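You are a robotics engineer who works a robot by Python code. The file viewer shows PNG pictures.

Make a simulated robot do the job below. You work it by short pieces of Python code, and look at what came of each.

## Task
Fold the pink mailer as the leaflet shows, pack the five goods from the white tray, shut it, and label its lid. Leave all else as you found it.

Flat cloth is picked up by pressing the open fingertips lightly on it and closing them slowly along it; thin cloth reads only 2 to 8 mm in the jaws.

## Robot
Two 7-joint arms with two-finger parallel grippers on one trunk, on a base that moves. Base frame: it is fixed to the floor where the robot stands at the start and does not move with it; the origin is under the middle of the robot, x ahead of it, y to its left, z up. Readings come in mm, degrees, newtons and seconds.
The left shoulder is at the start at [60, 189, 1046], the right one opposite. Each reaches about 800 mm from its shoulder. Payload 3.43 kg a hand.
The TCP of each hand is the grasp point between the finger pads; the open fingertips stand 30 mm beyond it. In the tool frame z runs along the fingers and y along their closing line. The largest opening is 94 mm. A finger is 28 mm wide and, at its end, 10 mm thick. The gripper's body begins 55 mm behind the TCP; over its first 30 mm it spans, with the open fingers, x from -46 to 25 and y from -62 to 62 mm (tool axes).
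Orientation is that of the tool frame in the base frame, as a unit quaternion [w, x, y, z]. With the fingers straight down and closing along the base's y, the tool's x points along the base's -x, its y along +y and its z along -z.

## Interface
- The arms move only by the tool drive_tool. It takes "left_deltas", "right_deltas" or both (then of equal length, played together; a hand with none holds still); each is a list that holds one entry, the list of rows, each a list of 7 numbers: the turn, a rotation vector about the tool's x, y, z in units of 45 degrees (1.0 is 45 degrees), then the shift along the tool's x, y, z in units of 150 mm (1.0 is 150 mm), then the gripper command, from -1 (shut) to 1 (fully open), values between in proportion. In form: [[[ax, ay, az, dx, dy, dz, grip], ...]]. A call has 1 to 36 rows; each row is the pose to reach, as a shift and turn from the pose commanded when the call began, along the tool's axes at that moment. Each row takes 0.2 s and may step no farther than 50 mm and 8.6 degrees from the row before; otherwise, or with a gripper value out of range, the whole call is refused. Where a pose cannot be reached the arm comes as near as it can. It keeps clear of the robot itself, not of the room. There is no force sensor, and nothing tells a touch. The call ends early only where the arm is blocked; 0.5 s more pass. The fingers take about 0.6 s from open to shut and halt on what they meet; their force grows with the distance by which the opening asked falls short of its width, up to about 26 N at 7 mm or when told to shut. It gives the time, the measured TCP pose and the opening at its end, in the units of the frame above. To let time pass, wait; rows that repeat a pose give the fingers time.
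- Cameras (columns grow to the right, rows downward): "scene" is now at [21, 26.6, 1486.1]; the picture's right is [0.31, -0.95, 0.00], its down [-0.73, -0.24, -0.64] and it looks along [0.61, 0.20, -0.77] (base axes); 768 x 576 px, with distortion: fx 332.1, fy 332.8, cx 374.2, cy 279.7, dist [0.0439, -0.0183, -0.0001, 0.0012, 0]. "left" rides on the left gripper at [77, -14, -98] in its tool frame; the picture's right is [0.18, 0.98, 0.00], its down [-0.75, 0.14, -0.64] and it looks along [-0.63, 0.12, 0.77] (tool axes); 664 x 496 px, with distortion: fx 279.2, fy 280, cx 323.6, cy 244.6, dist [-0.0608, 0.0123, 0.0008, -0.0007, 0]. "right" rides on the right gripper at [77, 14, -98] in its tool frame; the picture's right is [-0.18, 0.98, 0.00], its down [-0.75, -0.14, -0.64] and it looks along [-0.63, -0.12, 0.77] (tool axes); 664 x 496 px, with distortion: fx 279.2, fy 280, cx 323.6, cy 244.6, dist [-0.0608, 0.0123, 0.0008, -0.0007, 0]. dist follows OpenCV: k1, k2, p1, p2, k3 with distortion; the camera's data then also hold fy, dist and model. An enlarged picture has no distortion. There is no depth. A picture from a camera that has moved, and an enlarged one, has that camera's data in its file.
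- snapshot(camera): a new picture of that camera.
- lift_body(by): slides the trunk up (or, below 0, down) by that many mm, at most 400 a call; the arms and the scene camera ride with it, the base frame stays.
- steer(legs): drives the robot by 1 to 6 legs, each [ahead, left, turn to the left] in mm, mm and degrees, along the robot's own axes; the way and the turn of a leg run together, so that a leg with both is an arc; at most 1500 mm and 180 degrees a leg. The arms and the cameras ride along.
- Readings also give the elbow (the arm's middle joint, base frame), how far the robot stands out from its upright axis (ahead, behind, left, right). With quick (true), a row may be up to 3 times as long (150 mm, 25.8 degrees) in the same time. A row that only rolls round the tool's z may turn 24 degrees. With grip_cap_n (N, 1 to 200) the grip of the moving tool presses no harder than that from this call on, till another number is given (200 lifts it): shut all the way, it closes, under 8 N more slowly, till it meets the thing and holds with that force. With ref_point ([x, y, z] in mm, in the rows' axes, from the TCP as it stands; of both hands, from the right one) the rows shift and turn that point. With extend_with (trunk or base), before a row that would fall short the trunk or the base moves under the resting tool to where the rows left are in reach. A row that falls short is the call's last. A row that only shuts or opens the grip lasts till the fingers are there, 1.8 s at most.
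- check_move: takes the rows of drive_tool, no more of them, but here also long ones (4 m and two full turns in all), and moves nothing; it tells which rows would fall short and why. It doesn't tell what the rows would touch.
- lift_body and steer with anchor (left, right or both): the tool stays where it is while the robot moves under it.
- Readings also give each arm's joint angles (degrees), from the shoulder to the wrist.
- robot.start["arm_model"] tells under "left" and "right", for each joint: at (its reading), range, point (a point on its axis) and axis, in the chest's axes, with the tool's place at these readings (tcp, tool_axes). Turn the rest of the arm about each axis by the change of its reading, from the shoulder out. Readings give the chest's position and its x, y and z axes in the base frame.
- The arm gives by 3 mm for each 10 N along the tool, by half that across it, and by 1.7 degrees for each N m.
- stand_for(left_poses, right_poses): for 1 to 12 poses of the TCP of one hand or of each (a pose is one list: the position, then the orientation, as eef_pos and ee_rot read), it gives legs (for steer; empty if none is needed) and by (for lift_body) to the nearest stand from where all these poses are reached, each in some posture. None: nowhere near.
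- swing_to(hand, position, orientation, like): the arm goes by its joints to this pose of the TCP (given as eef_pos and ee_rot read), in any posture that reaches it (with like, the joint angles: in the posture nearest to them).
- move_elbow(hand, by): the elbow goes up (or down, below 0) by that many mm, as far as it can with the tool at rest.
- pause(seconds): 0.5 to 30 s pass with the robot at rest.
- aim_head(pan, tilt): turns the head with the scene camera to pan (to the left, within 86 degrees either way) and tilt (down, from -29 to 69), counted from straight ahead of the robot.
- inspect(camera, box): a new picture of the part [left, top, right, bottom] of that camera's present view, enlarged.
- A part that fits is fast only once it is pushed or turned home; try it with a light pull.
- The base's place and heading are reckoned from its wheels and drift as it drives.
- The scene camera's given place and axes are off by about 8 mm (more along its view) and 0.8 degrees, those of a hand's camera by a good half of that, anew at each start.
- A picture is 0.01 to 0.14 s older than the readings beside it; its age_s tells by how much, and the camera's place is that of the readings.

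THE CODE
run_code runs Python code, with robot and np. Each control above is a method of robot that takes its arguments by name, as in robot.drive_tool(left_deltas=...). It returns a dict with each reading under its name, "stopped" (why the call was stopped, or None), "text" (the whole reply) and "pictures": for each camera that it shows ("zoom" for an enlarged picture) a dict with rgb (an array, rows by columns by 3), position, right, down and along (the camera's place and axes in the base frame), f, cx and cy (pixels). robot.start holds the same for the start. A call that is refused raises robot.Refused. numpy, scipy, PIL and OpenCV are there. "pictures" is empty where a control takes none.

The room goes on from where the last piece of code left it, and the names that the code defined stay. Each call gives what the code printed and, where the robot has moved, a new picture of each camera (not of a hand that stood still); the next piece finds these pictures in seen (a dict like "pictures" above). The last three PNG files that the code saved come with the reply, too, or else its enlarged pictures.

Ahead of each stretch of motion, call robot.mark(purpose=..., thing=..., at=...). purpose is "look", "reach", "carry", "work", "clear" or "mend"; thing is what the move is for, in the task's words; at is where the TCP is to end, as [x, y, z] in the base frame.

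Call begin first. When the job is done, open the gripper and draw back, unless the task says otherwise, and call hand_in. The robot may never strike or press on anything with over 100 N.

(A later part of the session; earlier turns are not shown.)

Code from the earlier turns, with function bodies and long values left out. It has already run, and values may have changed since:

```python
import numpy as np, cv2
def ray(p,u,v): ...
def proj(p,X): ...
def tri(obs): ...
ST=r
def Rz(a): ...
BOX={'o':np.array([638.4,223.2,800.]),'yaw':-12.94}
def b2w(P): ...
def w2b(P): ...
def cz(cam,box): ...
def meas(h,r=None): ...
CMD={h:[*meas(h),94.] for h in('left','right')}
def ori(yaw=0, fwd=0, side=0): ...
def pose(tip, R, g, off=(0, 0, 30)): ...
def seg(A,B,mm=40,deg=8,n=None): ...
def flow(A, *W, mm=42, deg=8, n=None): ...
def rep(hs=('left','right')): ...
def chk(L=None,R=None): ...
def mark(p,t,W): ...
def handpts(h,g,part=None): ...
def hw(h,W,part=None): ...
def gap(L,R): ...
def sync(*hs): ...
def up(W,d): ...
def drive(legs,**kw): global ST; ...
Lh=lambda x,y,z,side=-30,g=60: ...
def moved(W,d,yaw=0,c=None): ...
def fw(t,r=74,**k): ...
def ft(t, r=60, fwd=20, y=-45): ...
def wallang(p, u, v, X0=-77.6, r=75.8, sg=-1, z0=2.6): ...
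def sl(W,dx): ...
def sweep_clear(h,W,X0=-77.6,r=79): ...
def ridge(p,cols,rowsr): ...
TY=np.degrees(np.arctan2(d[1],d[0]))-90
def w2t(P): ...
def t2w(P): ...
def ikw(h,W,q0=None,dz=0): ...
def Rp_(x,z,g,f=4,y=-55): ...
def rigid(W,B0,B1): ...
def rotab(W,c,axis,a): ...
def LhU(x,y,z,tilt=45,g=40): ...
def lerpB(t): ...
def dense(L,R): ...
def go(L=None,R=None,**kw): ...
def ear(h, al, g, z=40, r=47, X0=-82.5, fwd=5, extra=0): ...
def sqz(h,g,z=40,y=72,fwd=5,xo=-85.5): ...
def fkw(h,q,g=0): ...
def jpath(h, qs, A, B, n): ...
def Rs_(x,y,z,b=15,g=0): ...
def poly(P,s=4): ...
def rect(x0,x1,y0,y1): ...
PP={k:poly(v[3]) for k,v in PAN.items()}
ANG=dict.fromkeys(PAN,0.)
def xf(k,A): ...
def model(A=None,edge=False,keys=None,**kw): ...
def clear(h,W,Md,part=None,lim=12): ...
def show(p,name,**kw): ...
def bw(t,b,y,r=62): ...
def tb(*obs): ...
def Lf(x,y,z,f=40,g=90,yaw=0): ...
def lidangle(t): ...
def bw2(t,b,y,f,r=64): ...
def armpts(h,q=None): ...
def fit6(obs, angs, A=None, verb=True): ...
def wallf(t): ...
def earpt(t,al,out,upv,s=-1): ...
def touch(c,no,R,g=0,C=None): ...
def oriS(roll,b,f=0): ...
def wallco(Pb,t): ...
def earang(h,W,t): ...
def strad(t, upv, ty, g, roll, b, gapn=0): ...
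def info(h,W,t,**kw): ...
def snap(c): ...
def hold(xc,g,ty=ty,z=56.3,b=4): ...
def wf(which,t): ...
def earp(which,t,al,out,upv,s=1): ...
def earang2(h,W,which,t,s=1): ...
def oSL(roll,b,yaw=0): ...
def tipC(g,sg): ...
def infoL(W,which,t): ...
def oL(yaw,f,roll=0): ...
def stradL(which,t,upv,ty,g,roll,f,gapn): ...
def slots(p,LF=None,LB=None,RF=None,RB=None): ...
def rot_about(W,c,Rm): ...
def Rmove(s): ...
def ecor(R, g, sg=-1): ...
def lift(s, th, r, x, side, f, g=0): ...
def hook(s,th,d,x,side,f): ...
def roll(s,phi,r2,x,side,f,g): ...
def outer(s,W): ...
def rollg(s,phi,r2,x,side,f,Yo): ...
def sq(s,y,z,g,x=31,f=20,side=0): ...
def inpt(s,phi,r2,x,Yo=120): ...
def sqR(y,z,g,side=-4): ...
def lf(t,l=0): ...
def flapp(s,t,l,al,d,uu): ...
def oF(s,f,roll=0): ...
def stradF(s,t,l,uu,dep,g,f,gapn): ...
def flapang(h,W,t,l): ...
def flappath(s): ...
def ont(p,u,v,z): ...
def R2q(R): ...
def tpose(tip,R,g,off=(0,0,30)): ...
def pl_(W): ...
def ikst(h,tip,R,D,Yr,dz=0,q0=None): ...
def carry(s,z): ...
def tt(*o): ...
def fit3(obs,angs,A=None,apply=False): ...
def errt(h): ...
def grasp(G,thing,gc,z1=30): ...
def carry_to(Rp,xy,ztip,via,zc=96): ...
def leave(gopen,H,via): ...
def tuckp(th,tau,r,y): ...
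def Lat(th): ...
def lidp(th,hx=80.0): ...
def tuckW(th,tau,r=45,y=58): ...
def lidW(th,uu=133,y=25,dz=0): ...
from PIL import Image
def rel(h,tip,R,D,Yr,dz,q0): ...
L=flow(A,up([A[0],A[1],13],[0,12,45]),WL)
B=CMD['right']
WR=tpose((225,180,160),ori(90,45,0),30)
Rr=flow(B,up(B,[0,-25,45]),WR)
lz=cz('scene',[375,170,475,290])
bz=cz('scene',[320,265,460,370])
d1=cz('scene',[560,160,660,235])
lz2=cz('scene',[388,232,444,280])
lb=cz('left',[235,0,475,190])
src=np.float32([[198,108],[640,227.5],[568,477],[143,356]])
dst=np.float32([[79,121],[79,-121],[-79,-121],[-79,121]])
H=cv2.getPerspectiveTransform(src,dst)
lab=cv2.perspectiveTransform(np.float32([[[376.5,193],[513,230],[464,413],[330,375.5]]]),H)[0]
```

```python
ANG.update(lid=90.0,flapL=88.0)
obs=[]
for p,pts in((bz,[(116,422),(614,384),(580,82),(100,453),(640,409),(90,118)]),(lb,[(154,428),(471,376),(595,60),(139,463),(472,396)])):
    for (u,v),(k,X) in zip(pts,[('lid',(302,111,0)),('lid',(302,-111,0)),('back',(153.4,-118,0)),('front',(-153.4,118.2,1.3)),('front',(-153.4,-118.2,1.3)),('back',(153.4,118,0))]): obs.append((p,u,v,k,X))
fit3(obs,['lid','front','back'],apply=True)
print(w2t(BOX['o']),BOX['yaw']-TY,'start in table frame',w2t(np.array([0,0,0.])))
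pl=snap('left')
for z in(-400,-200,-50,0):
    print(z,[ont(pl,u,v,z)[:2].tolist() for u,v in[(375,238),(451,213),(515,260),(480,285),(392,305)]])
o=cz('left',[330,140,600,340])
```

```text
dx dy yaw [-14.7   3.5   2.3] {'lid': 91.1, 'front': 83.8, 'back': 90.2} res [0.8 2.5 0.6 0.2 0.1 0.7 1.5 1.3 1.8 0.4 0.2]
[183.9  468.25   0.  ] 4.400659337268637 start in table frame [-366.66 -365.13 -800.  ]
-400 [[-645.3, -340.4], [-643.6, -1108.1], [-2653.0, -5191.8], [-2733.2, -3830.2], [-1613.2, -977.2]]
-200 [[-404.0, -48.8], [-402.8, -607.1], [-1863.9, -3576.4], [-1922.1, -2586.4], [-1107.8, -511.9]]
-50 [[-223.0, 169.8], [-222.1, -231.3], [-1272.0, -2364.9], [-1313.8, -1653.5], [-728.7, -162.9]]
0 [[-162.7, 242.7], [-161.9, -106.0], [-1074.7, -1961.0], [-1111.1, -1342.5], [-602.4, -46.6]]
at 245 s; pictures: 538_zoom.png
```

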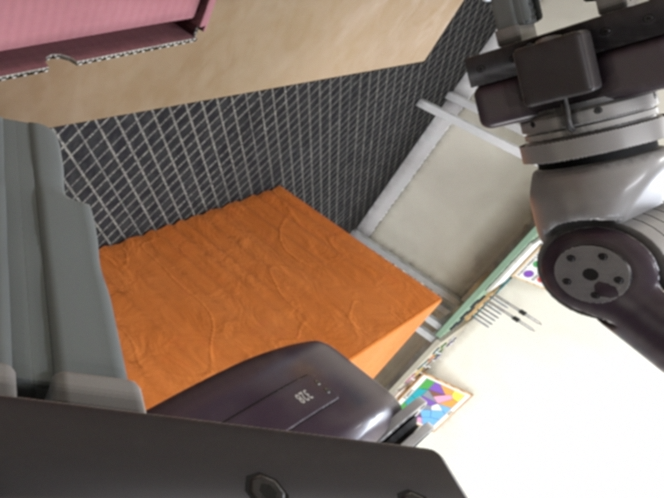

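```python
cur=w2t(np.array([*ST['robot x, y, heading'][:2],0.]));print(cur)
d=Rz(ST['robot x, y, heading'][2]).T@(Rz(TY)@(np.array([-220,25,0.])-[cur[0],cur[1],0]));print(d)
mark('reach','label',tpose((520,-240,80),ori(90,90,0),30))
drive([[float(d[0]),float(d[1]),0]]);sync()
print(w2t(np.array([*ST['robot x, y, heading'][:2],0.])))
ps=snap('scene');print(proj(ps,t2w(np.array([560,-240,75.]))))
```

```text
[-173.32  485.67 -800.  ]
[ -47.46 -460.59    0.  ]
None [228.2, 356.9, -11.9]
[-219.7    32.19 -800.  ]
[[464.99 187.12]]
at 248 s; pictures: scene, right, left
```

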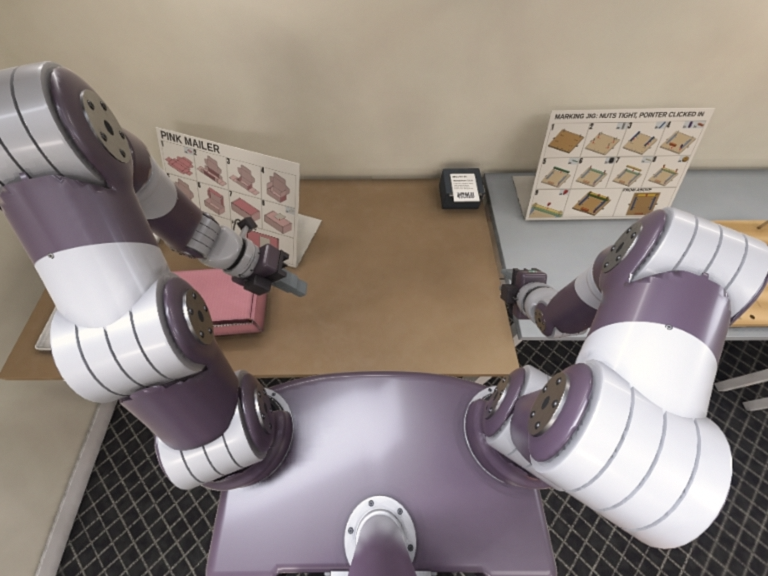

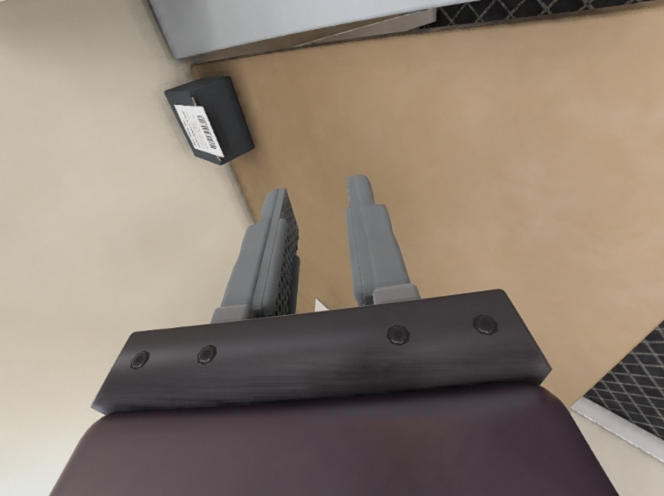

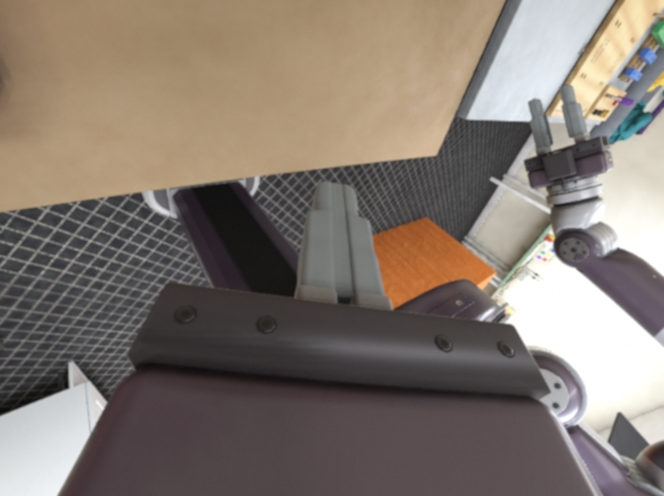

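```python
d2=cz('scene',[425,160,500,216]);d3=cz('right',[145,68,275,170])
```

```text
at 248 s; pictures: 542_zoom.png, 543_zoom.png
```

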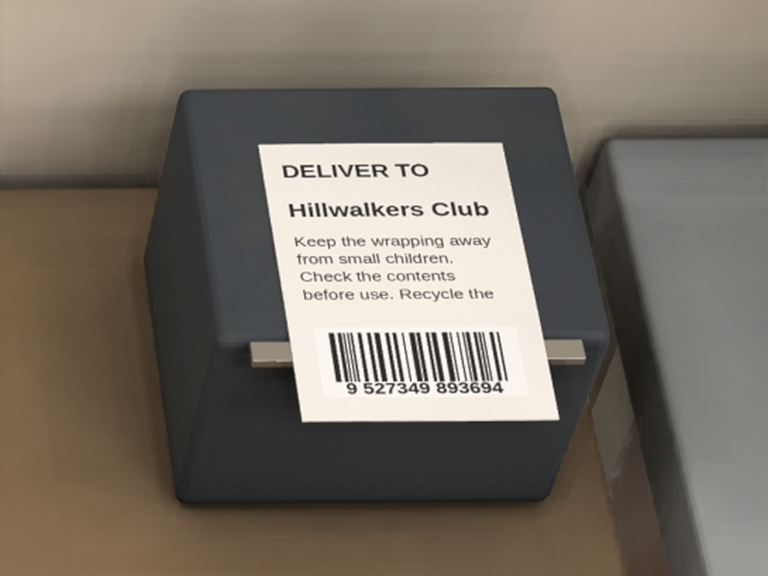

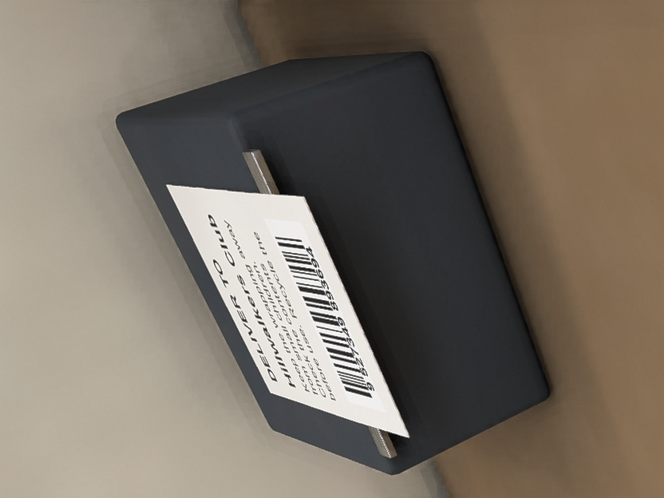

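```python
LC={}
for nm,a,b,c in [('FarL',(259,144),(270,392),(296,169)),('FarR',(503,142),(166,184),(485,167)),('NearL',(302,421),(409,437),(392,387)),('NearR',(560,420),(302,196),(592,386)),('lipL',(251,361),(391,456),(336,339)),('lipR',(586,358),(254,151),(596,336))]:
    X,e=tt((d2,*a),(d3,*b));LC[nm]=X;print(nm,X,e,tt((d2,*a),(d1,*c)))
print(ont(d2,178,502,0),ont(d2,548,500,0),ont(d3,430,52,0),ont(d3,553,395,0))
```

```text
FarL [ 622.5 -201.9   70.3] [0.0, 0.0] (array([ 615.5, -200. ,   76.3]), [0.4, 0.4])
FarR [ 622.5 -278.4   70.6] [0.1, 0.1] (array([ 615.3, -275.8,   76.8]), [0.5, 0.5])
NearL [ 507.4 -202.    70. ] [0.0, 0.0] (array([ 502.4, -200.4,   74.8]), [0.5, 0.5])
NearR [ 506.8 -278.6   70.8] [0.2, 0.2] (array([ 501.9, -276.5,   75.1]), [0.6, 0.6])
lipL [ 532.9 -190.1   68.8] [0.3, 0.3] (array([ 527.9, -188.4,   73.3]), [0.3, 0.3])
lipR [ 532.4 -290.4   69.5] [0.2, 0.2] (array([ 527.7, -288.5,   74.1]), [0.4, 0.4])
[ 537.8 -180.1    0. ] [ 538.1 -298.4    0. ] [ 533.5 -300.4    0. ] [ 531.7 -184.7    0. ]
at 248 s; pictures: none, as the robot has not moved
```

```python
Rp=ori(90,85,0)
ax=Rp[:,2]
tipG=np.array([521.5,-240.2,70.0])
WG=tpose(tipG,Rp,30);WP=tpose(tipG-38*ax,Rp,30)
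print('lowest',w2t(hw('right',WG))[:,2].min())
A=CMD['right']
Rr=flow(A,tpose((380,-248,105),ori(90,72,0),30),WP)
print([round(w2t(hw('right',w))[:,2].min()) for w in Rr])
print(ikw('right',WG,ST['right_joint angles']))
chk(R=Rr+[WG])
mark('reach','label',WG)
go(R=Rr);rep(('right',))
P,R=meas('right');print(w2t(P+R@[0,0,30]),Rz(TY).T@errt('right'))
d4=cz('right',[200,60,460,260])
```

```text
lowest 15.644166851862678
[130, 119, 107, 95, 76, 57, 38, 19]
(array([ 11.3 ,  93.01,  26.48,  28.45, -13.54, -53.56, -82.86]), np.float64(0.01113194750454016))
9 rows: every row is in reach
right tip [ 243.5 -729.6   75.3] err [-1.  -0.3  2. ] rot err [0.2 0.  0.1] w 29.3 q [ 12.  78.  52.  22. -14. -58. -83.]
[ 482.69 -240.51   75.27] [-0.95 -0.35  1.97]
at 250 s; pictures: scene, right, 546_zoom.png
```

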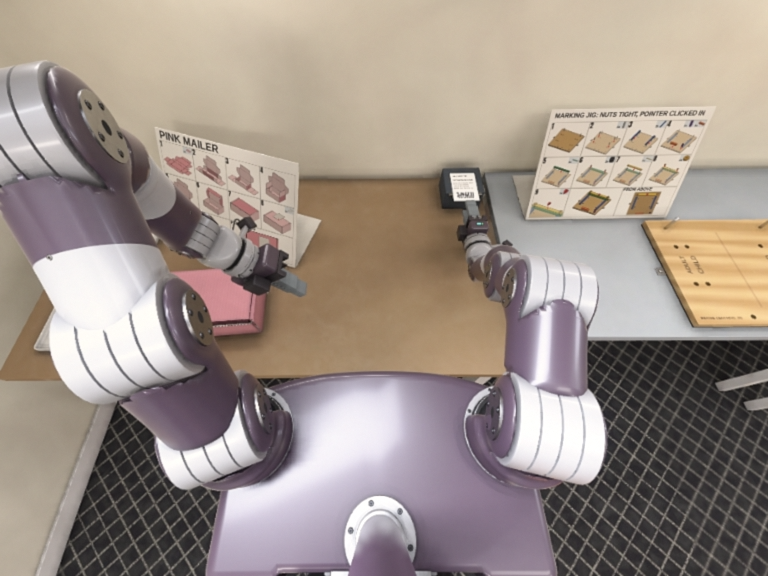

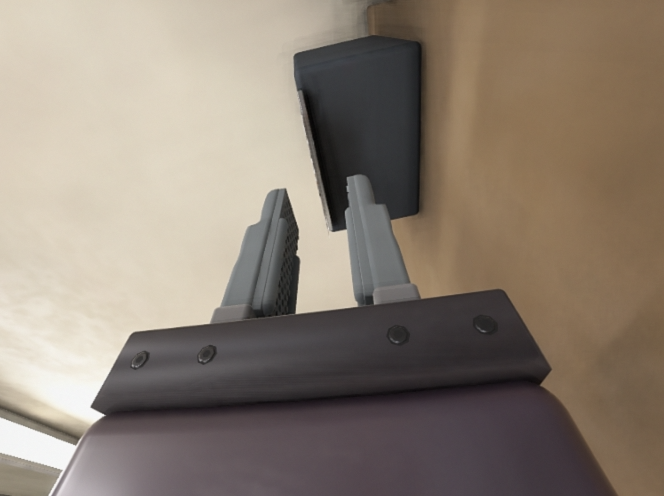

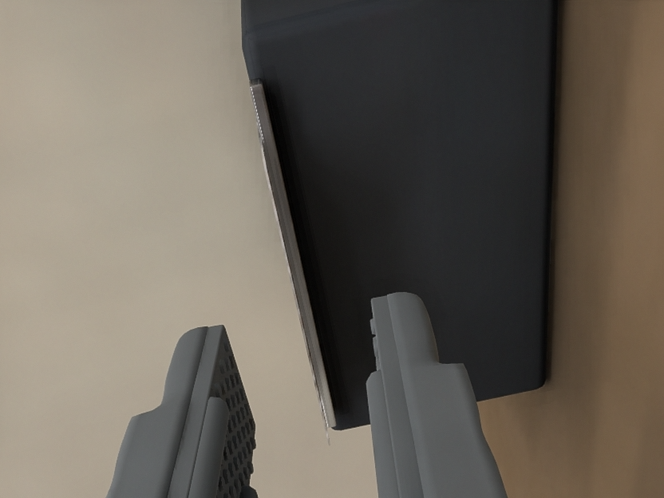

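```python
print('cam',w2t(np.array(d4['position'])))
print(tt((d2,302,421),(d4,329,444)),tt((d3,409,437),(d4,329,444)),tt((d2,586,358),(d4,250,85)))
e=errt('right')
tipG=np.array([521.5,-240.2,70.2])
WG=tpose(tipG,Rp,30);WG[0]=WG[0]-e
Rr=seg(CMD['right'],WG,20)
chk(R=Rr)
```

```text
cam [ 357.31 -318.1    69.15]
(array([ 505. , -201.5,   73.2]), [0.6, 0.6]) (array([ 500.9, -204.7,   73.1]), [0.6, 0.6]) (array([ 528.6, -288.8,   73.7]), [0.0, 0.0])
2 rows: every row is in reach
at 250 s; pictures: scene
```

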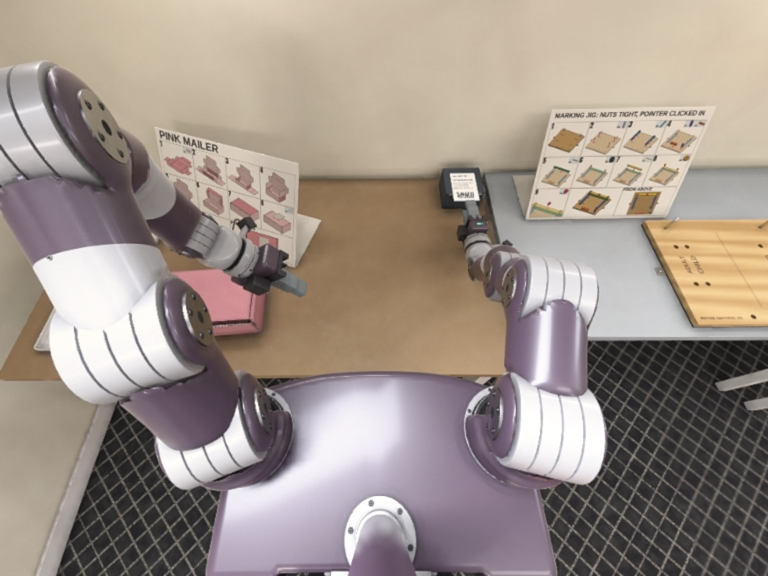

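```python
tipG=np.array([518.5,-240.0,72.5])
WG=tpose(tipG,Rp,30);WG[0]=WG[0]-e
W0=[WG[0],WG[1],14]
Rr=seg(CMD['right'],W0,14)
go(R=Rr);rep(('right',))
P,R=meas('right');print(w2t(P+R@[0,0,30]),Rz(TY).T@errt('right'))
d5=cz('right',[200,60,460,260]);d6=cz('scene',[425,160,500,216])
```

```text
right tip [ 281.7 -733.3   71.3] err [ 1.5 -1.8  0.9] rot err [0.3 0.1 0. ] w 14.0 q [ 12.  90.  38.  16. -15. -50. -81.]
[ 521.03 -241.26   71.3 ] [ 1.58 -1.64  0.86]
at 252 s; pictures: scene, right, 551_zoom.png, 552_zoom.png
```

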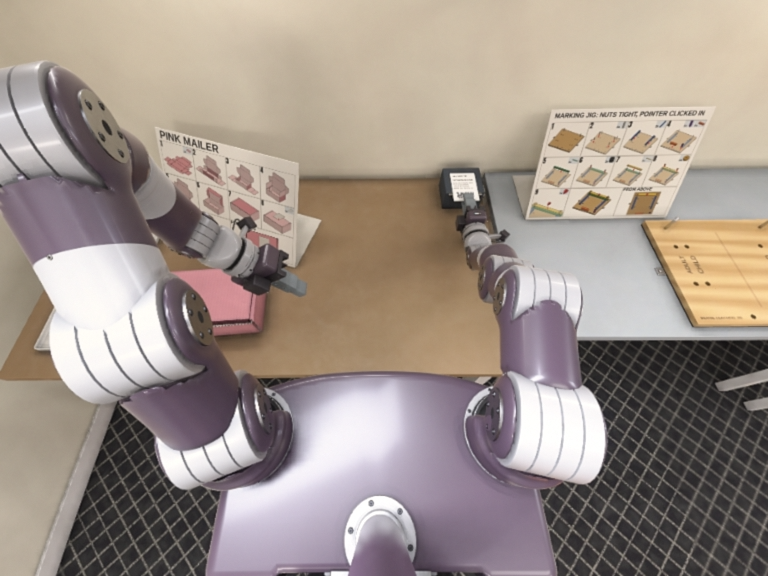

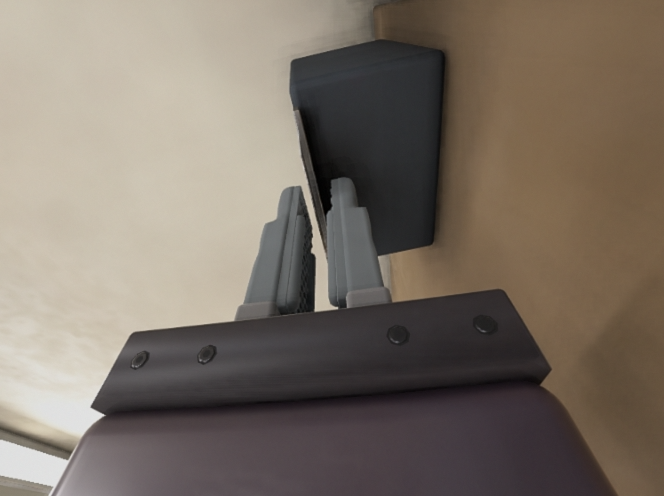

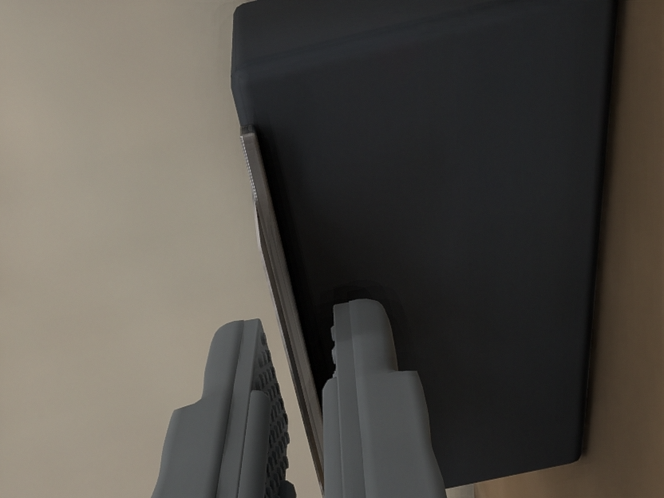

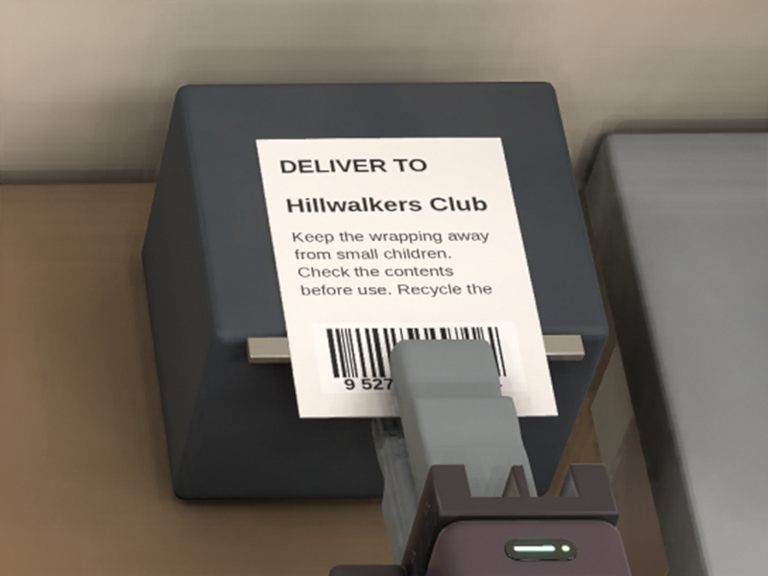

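```python
A=CMD['right']
Wc=[A[0]+[0,0,1.0],A[1],0]
def tup(W,d): return [W[0]+Rz(TY)@np.array(d,float),W[1],W[2]]
W1=tup(Wc,[-8,0,8]);W2=tup(Wc,[-35,0,25])
mark('carry','label',W2)
go(R=[Wc,Wc]+seg(Wc,W1,6)+seg(W1,W2,12));rep(('right',))
P,R=meas('right');print(w2t(P+R@[0,0,30]),Rz(TY).T@errt('right'))
d5=cz('right',[200,0,460,260]);d6=cz('scene',[425,160,505,220])
```

```text
right tip [ 245.4 -730.8   97.3] err [ 0.1 -2.   0.9] rot err [0.  0.1 0.1] w 0.5 q [ 12.  72.  55.  25. -14. -57. -83.]
[ 484.67 -241.59   97.34] [ 0.22 -2.    0.86]
at 254 s; pictures: scene, right, 555_zoom.png, 556_zoom.png
```

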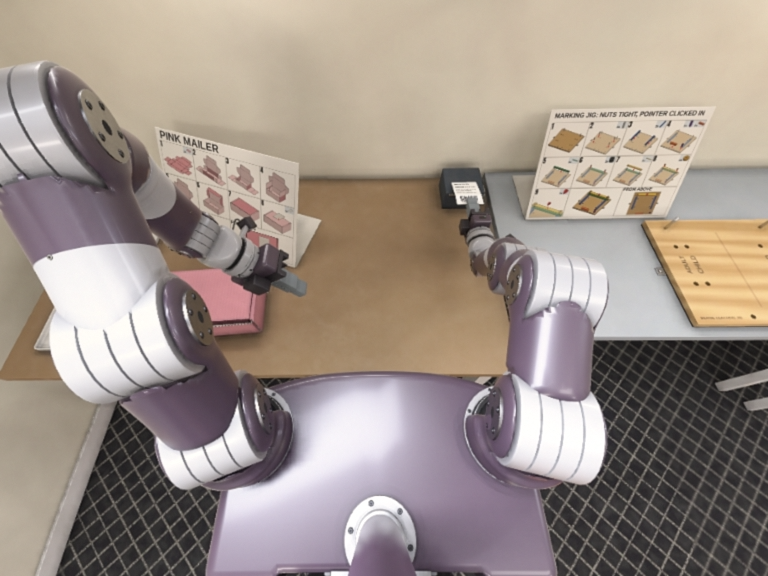

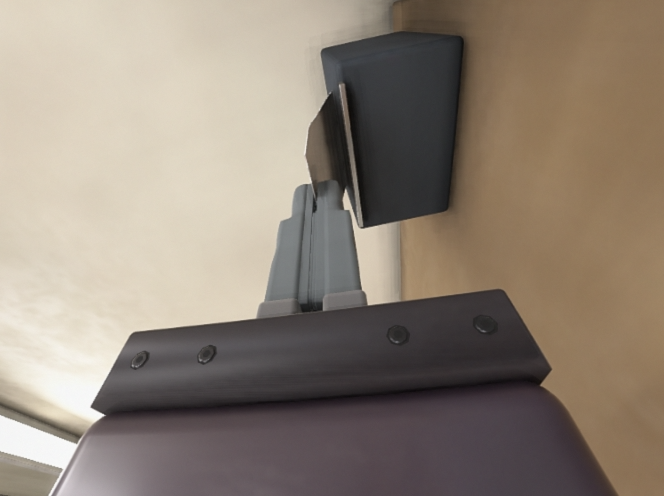

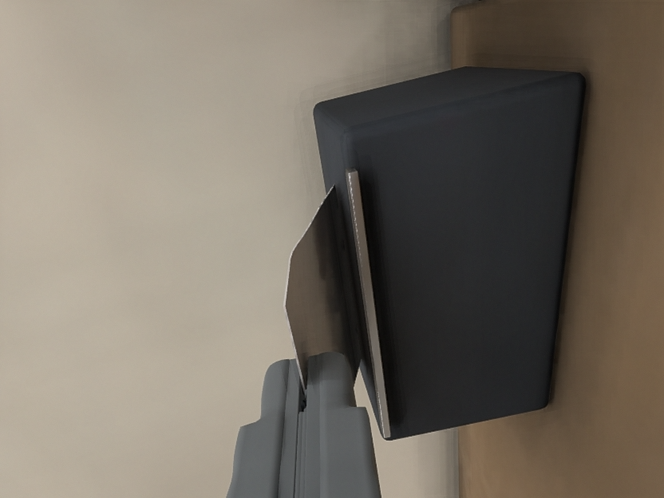

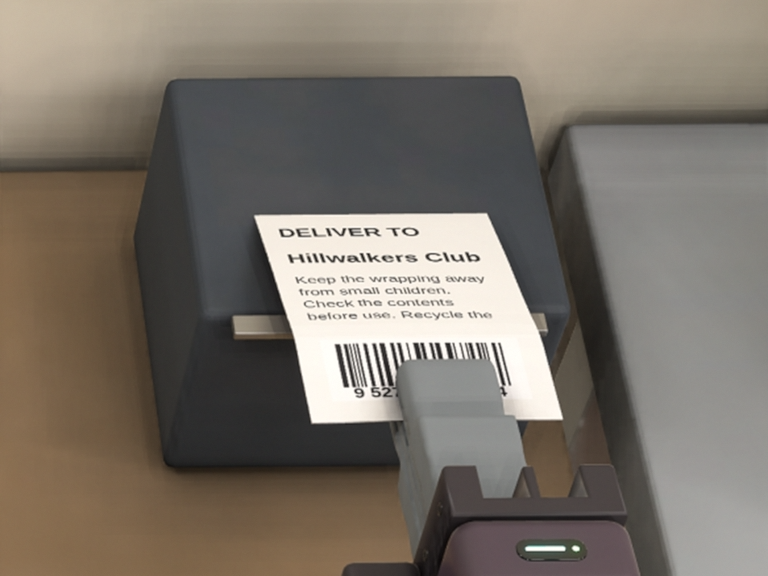

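```python
print('dispenser',ont(d6,165,466,0),ont(d6,170,80,73),ont(d2,180,91,73))
A=CMD['right']
Rc=ori(90,85,0)
WC=tpose((250,-40,175),Rz(2)@Rc,0)
Rr=flow(A,tup(A,[-35,8,32]),WC,mm=38)
q=ST['right_joint angles']
for w in Rr: q,e_=ikw('right',w,q);print(q.round(0),round(e_,1))
print(gap(None,Rr))
chk(R=Rr)
```

```text
dispenser [ 537.6 -179.8    0. ] [ 643.3 -179.7   73. ] [ 643.3 -178.8   73. ]
[ 12.  59.  65.  32. -13. -62. -85.] 0.0
[ 12.  51.  72.  38. -12. -66. -86.] 0.0
[ 10.  44.  78.  43. -11. -70. -87.] 0.0
[  8.  37.  83.  49.  -8. -73. -88.] 0.0
[  4.  31.  87.  54.  -5. -77. -89.] 0.0
[ -1.  26.  91.  59.   0. -81. -90.] 0.0
[ -9.  22.  94.  63.   8. -84. -90.] 0.0
[-19.  20.  94.  68.  17. -87. -89.] 0.0
[-31.  20.  94.  70.  30. -88. -88.] 0.0
[388. 373. 357. 338. 316. 289. 255. 218. 179.]
9 rows: every row is in reach
at 254 s; pictures: scene
```

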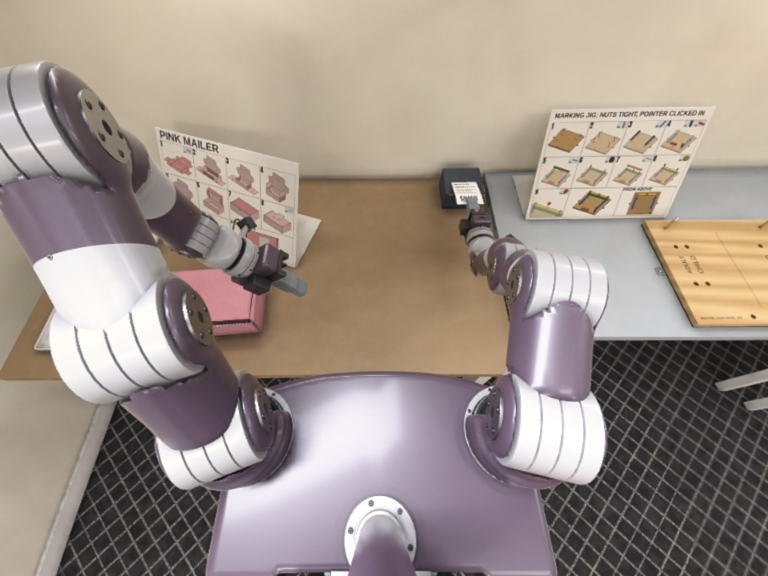

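```python
WC=tpose((255,-85,170),Rz(4)@Rc,0)
Rr=flow(A,tup(A,[-35,8,32]),WC,mm=38)
mark('carry','label',WC)
go(R=Rr);rep(('right',))
ps=snap('scene');u,v=proj(ps,CMD['right'][0]+CMD['right'][1]@[0,0,70])[0]
e1=cz('scene',[u-45,v-34,u+45,v+34]);e2=cz('right',[200,20,460,240])
print(ST['chest position'],ST['right_elbow'])
```

```text
right tip [  28.5 -558.2  173.3] err [ 0.1 -1.   3.3] rot err [-0.1 -0.  -0.1] w 0.5 q [-16.  19.  96.  71.  12. -91. -89.]
[230.0, 357.7, 1213.9] [427.9, 172.9, 1267.7]
at 256 s; pictures: scene, right, 562_zoom.png, 563_zoom.png
```

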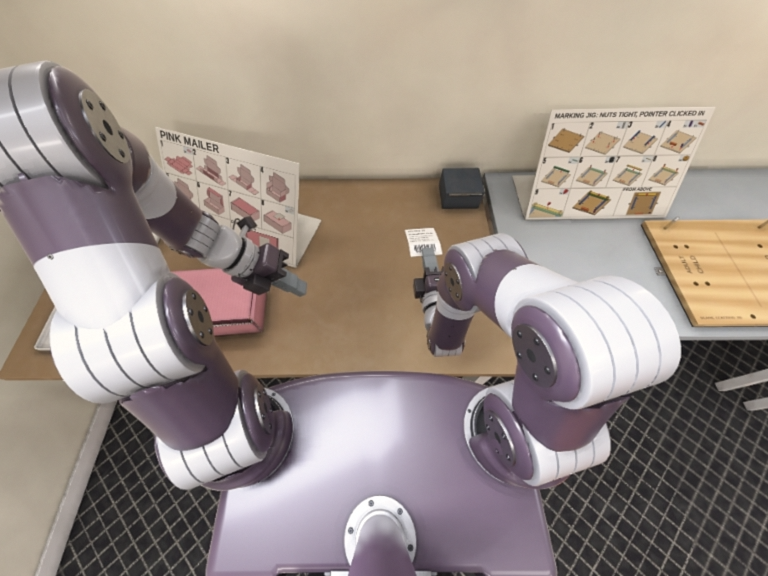

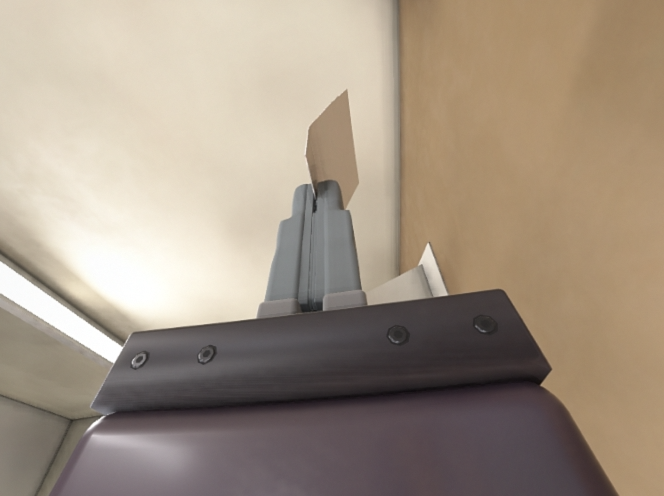

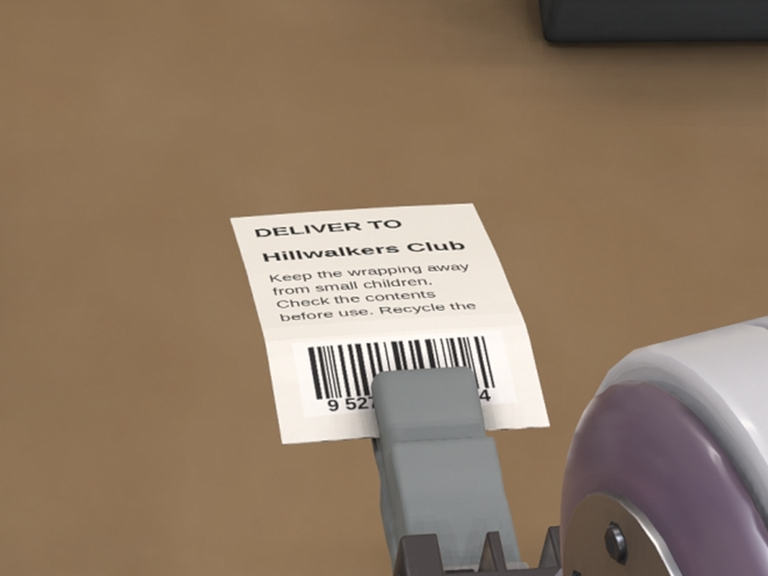

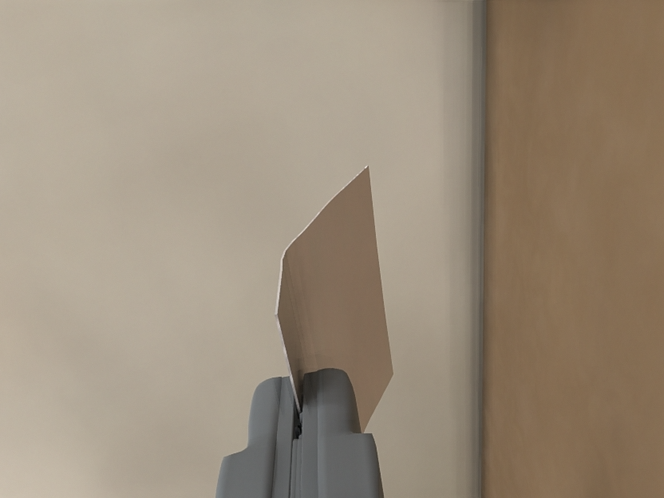

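```python
P,R=meas('right');LH={}
for nm,a,b in [('FarL',(231,218),(393,373)),('FarR',(473,204),(367,166)),('NearR',(550,427),(276,316)),('kinkR',(523,319),(284,256))]:
    X,e_=tri([(e1,*a),(e2,*b)]);LH[nm]=R.T@(X-P);print(nm,LH[nm].round(1),e_)
for nm,a in [('NearL',(283,443)),('NearR',(550,427)),('kinkL',(263,335)),('kinkR',(523,319))]:
    o,d=ray(e1,*a);o=R.T@(o-P);d=R.T@d;print(nm,(o-d*o[1]/d[1]).round(1))
print((Rz(TY).T@R).round(2))
cur=w2t(np.array([*ST['robot x, y, heading'][:2],0.]))
tgt=np.array([-345,560,0.])
d=Rz(ST['robot x, y, heading'][2]).T@(Rz(TY)@(tgt-[cur[0],cur[1],0]));print(d)
print(rel('right',(143,445,92),Rz(4.4)@ori(90,82,0),345,560,24,ST['right_joint angles']))
for Rl in(ori(180,0,-30),ori(180,10,-30),ori(180,15,-25),ori(150,15,-25)):
    print(rel('left',(228,452,78),Rz(4.4)@Rl,345,560,24,ST['left_joint angles']))
```

```text
FarL [-39.7  27.2 126. ] [0.8, 0.8]
FarR [ 36.   26.3 124.6] [0.6, 0.6]
NearR [36.1  1.3 14.9] [0.5, 0.5]
kinkR [35.   0.9 54.7] [0.0, 0.0]
NearL [-40.6   0.   13.8]
NearR [35.3  0.  13.6]
kinkL [-41.2   0.   53.9]
kinkR [34.7  0.  54. ]
[[ 0.07 -0.09  0.99]
 [-1.   -0.01  0.07]
 [ 0.   -1.   -0.09]]
[-121.64  528.67    0.  ]
(array([-16.,  43.,  89.,  55.,  12., -89., -89.]), np.float64(0.0), 'elbow', array([-91., 427., 397.]), 'wrist', array([-91., 427., 125.]))
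(array([ -20.,   81.,   -6.,   61., -135.,  -41.,  -10.]), np.float64(0.0), 'elbow', array([ 14., 641., 449.]), 'wrist', array([217., 569., 282.]))
(array([ -22.,   73.,   -2.,   74., -117.,  -24.,  -27.]), np.float64(0.0), 'elbow', array([  5., 632., 479.]), 'wrist', array([176., 564., 278.]))
(array([ -25.,   71.,   -3.,   78., -119.,  -15.,  -24.]), np.float64(0.0), 'elbow', array([ -4., 618., 490.]), 'wrist', array([158., 543., 284.]))
(array([ -25.,   70.,    0.,   76., -120.,  -15.,  -54.]), np.float64(0.0), 'elbow', array([ -4., 618., 490.]), 'wrist', array([158., 543., 284.]))
at 256 s; pictures: none, as the robot has not moved
```

```python
print([ont(ps,u,v,-800).tolist() for u,v in[(117,405),(73,505),(48,570)]]);print(ST['stands out'],w2t(np.array(ST['left_elbow'])))
print(ont(ps,2,378,0))
```

```text
[[63.0, 1241.3, -800.0], [-320.2, 1273.4, -800.0], [-527.8, 1282.4, -800.0]]
[476.0, 260.0, 345.0, 269.0] [  5.91 285.55 678.1 ]
[ -3.2 961.9   0. ]
at 256 s; pictures: none, as the robot has not moved
```

```python
mark('carry','label',tpose((120,445,172),Rz(4)@Rc,0))
drive([[float(d[0]),float(d[1]),0]]);sync()
print(w2t(np.array([*ST['robot x, y, heading'][:2],0.])));rep()
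ps=snap('scene');u,v=proj(ps,b2w(np.array([0,0,78.])))[0];print(u,v)
bz=cz('scene',[u-65,v-45,u+65,v+52])
pl=snap('left');print(proj(pl,b2w(np.array([[78,119,78],[78,-119,78],[-78,119,78],[-78,-119,78.]]))))
```

```text
None [223.3, 903.4, -12.0]
[-340.88  565.11 -800.  ]
left tip [-168.3  258.7  235.3] err [0. 0. 0.] rot err [0. 0. 0.] w 0.0 q [  20.   23.   10.  130. -128.  -43.  -66.]
right tip [-49.5 -26.3 173.4] err [0. 0. 0.] rot err [0. 0. 0.] w 0.5 q [-16.  19.  96.  71.  12. -91. -89.]
410.318733276427 255.3956058435589
[[ 446.19 -440.12]
 [ 578.65 -165.43]
 [ 367.8     2.66]
 [ 494.58   29.67]]
at 259 s; pictures: scene, right, left, 567_zoom.png
```

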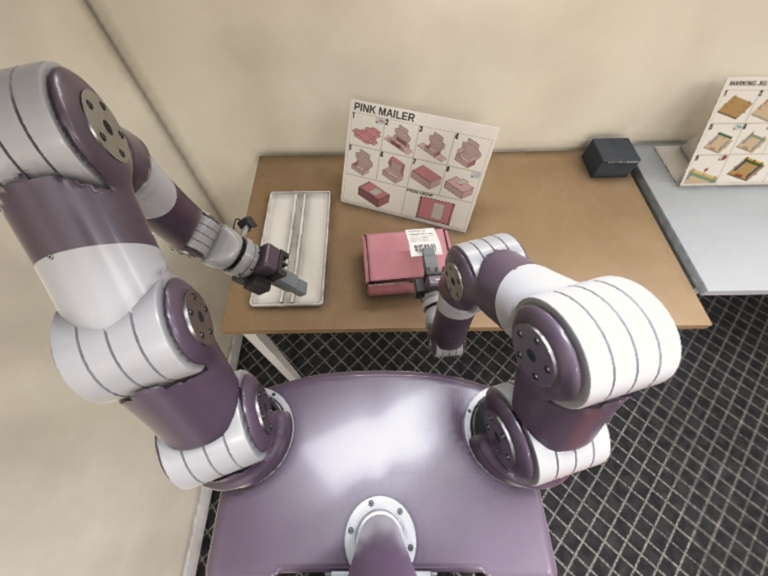

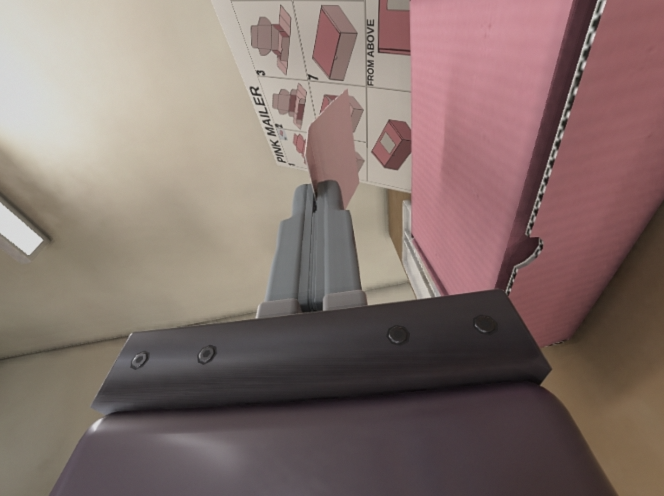

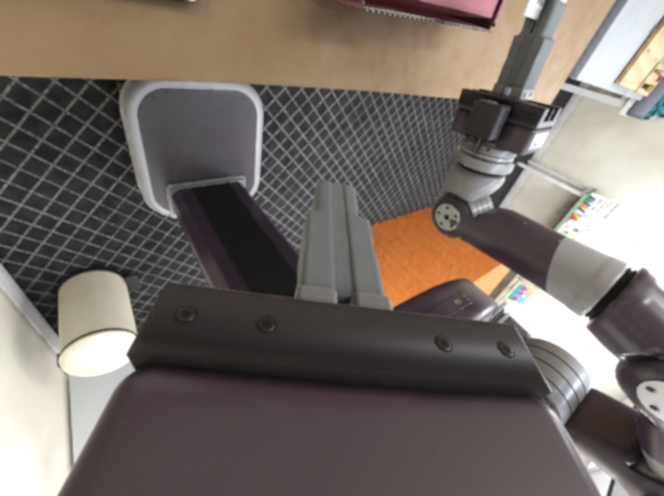

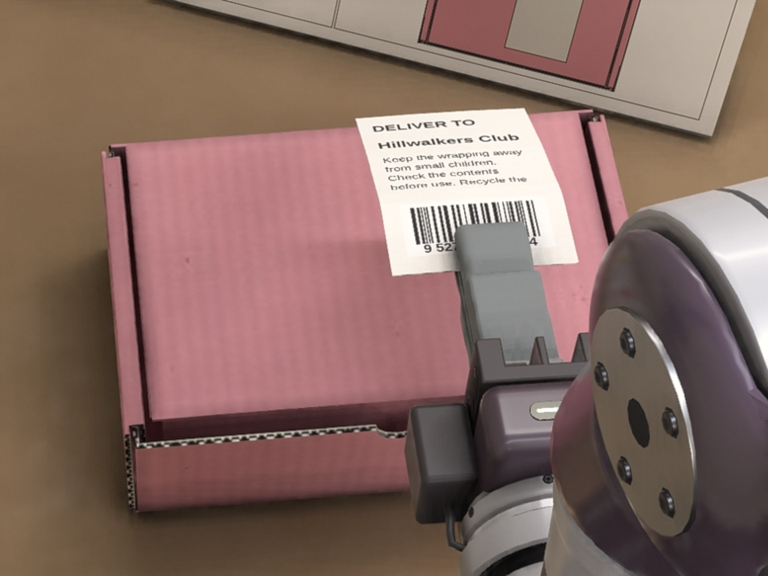

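```python
rz=cz('right',[390,180,600,350]);lz=cz('left',[320,0,520,100]);print(rz['rgb'].shape,lz['rgb'].shape)
show(rz,'rzs.png',keys=['lid','front']);Image.fromarray(lz['rgb']).save('lz.png');show(bz,'bzs.png',keys=['lid','front'])
```

```text
(498, 664, 3) (498, 664, 3)
at 259 s; pictures: rzs.png, lz.png, bzs.png
```

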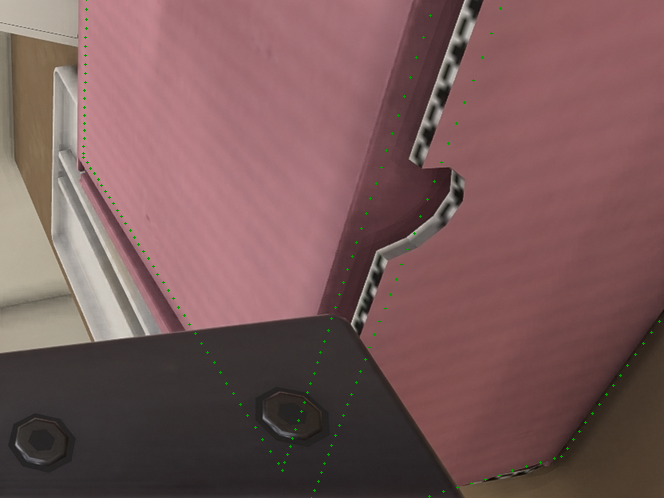

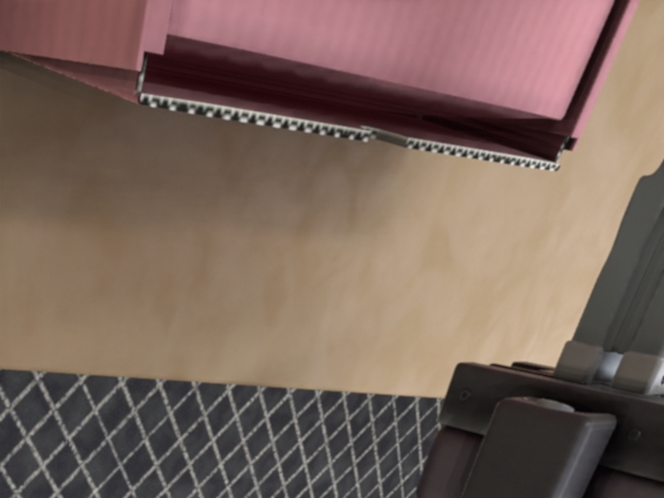

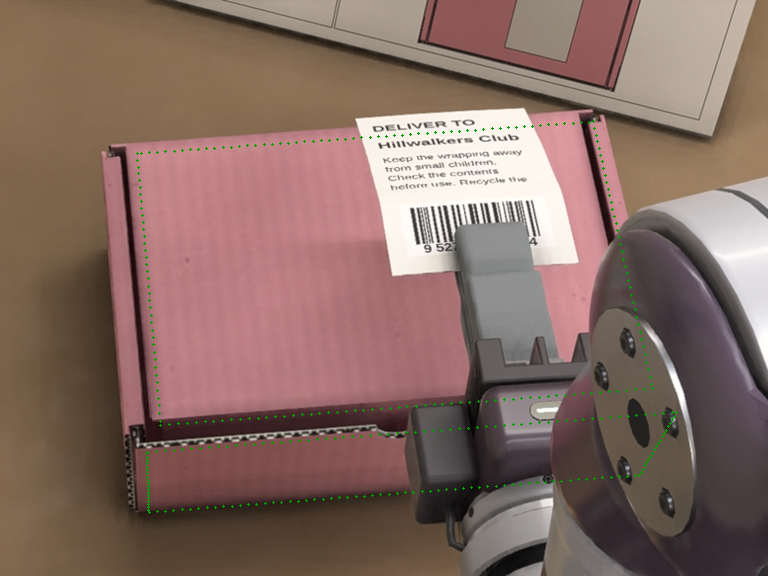

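```python
obs=[(bz,153,419,'lid',(302,111,0)),(bz,108,146,'back',(153.4,118,0)),(bz,594,109,'back',(153.4,-118,0)),(bz,137,445,'front',(-153.4,118.2,1.3)),(bz,376,428,'front',(-153.4,11,1.3)),
(lz,167,35,'lid',(302,111,0)),(lz,565,119,'lid',(302,-111,0)),(lz,140,98,'front',(-153.4,118.2,1.3)),(lz,559,166,'front',(-153.4,-118.2,1.3)),
(rz,416,162,'front',(-153.4,-11,1.3)),(rz,382,257,'front',(-153.4,11,1.3)),(rz,78,172,'back',(153.4,118,0))]
fit3(obs,['lid','front'],apply=True)
print(w2t(BOX['o']),BOX['yaw']-TY)
for a,b in[((bz,153,419),(lz,167,35)),((bz,137,445),(lz,140,98)),((bz,376,428),(rz,382,257)),((bz,108,146),(rz,78,172))]:
    X,e_=tri([a,b]);print(w2b(X).round(1),e_)
M=model(edge=True,keys=['lid'])['lid'];print(M.min(0),M.max(0));rep()
hp=handpts('right',0);
for z0,z1 in[(25,31),(15,25),(5,15),(-10,5),(-40,-10),(-56,-40),(-90,-56),(-140,-90),(-260,-140)]:
    s=hp[(hp[:,2]>=z0)&(hp[:,2]<z1)]
    if len(s):print(z0,z1,s[:,0].min(),s[:,0].max(),s[:,1].min(),s[:,1].max())
```

```text
dx dy yaw [4.3 5.  0.4] {'lid': 91.3, 'front': 83.7} res [1.5 1.2 1.  0.6 0.7 1.  0.4 0.2 0.4 0.8 1.3 0.8]
[187.77 473.57   0.  ] 4.833789707575501
[-71.7 109.7  74.2] [0.1, 0.1]
[-85.7 117.9  76.9] [0.2, 0.2]
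[-86.9  11.6  77.7] [0.3, 0.3]
[ 79.8 118.7  77.2] [0.3, 0.3]
[ -71.07 -111.     73.3 ] [ 77.28 111.    77.3 ]
left tip [-170.7  255.   235.3] err [0. 0. 0.] rot err [0. 0. 0.] w 0.0 q [  20.   23.   10.  130. -128.  -43.  -66.]
right tip [-54.  -30.9 173.4] err [0. 0. 0.] rot err [0. 0. 0.] w 0.5 q [-16.  19.  96.  71.  12. -91. -89.]
25 31 -14.0 14.0 -10.0 10.0
15 25 -14.0 14.0 -10.0 10.0
5 15 -14.0 14.0 -10.0 10.0
-10 5 -14.0 14.0 -15.0 15.0
-40 -10 -14.0 14.0 -15.0 15.0
-56 -40 -46.0 25.0 -62.0 62.0
-90 -56 -46.0 104.0 -62.0 62.0
-140 -90 -46.0 104.0 -50.0 50.0
-260 -140 -42.0 42.0 -42.0 42.0
at 259 s; pictures: none, as the robot has not moved
```

```python
def lidz(x): return 78.6-(79-x)*0.0245
Rl=ori(180,8,-28);Rr8=ori(90,82,0)
def labW(h,xf_=59.0,y=-20.0,g=0):
    k=24*np.sin(np.radians(8));hh=min(h,39.7)
    dx=24*np.cos(np.radians(8))+np.sqrt(76**2-(hh-k)**2)
    return pose([xf_-dx,y-2.4,lidz(xf_)+h],Rr8,g)
CL=np.array([[x,y,30] for x in(-14,14) for y in(-10,10)])
def pressW(x,dz,y=-20): return pose([x,y,lidz(x)+0.5+dz],Rl,0,CL[np.argmin((CL@Rl.T)[:,2])])
WR=labW(48);WL=pressW(36,45)
A=CMD['left'];B=CMD['right']
L=flow(A,pose([-30,110,215],ori(180,5,-31),0),WL)
Rr=seg(B,WR,n=len(L))
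print(len(L),gap(L,Rr),gap([pressW(36,0)],[labW(12)]))
Md=model();print([clear('left',w,Md,lim=40) for w in L],clear('right',labW(12),Md,lim=40))
print(ikw('left',WL,ST['left_joint angles']),ikw('right',labW(12),ST['right_joint angles']))
print('left max table X',w2t(hw('left',pressW(36,0)))[:,0].max())
chk(L+[pressW(36,0)],Rr+[labW(12)])
```

```text
10 [202. 176. 150. 129. 114. 107.  83.  62.  57.  63.] [63.]
[{}, {}, {}, {}, {}, {}, {}, {}, {}, {}] {'front': 5, 'lid': 6, 'tuck': 6}
(array([ -22.41,   68.79,   -4.43,   72.97, -134.57,  -29.61,   -8.62]), np.float64(0.008994819934397467)) (array([-15.7 ,  44.29,  88.56,  54.74,  11.06, -89.39, -88.56]), np.float64(0.0017170293103674586))
left max table X 321.32217382079233
11 rows: every row is in reach
at 259 s; pictures: scene
```

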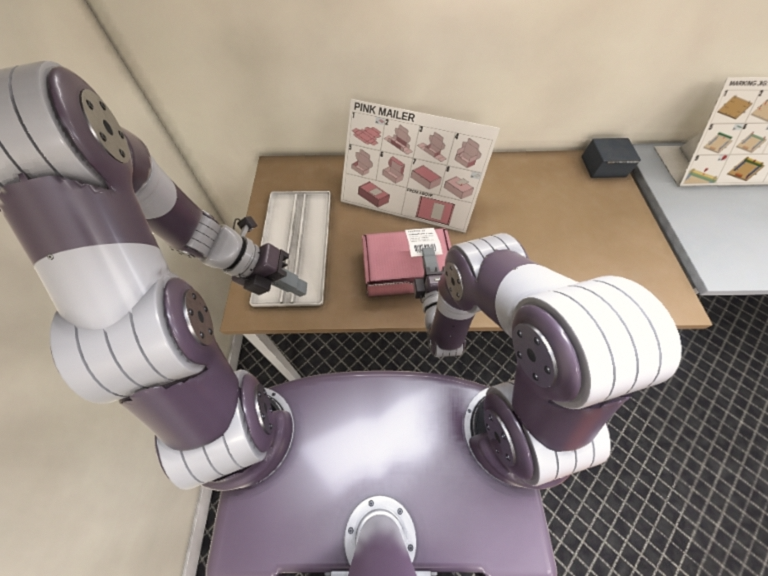

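```python
WL=pressW(30,45)
L=flow(A,pose([-30,110,215],ori(180,5,-31),0),WL)
Rr=seg(B,WR,n=4)
mark('carry','label',labW(12))
go(L,Rr);rep()
ps=snap('scene');u,v=proj(ps,b2w(np.array([0,0,78.])))[0]
bz=cz('scene',[u-65,v-45,u+65,v+52]);rz=cz('right',[230,0,490,230])
```

```text
left tip [ 44.7 -28.  128.7] err [ 0.7 -0.1 -0.6] rot err [ 0.  -0.1 -0.1] w 0.0 q [ -23.   67.   -3.   75. -132.  -28.  -11.]
right tip [-33.4 -22.3 128.1] err [-1.9  0.1  2. ] rot err [ 0.1 -0.  -0.1] w 0.5 q [-16.  37.  84.  68.  11. -91. -88.]
at 262 s; pictures: scene, right, left, 576_zoom.png, 577_zoom.png
```

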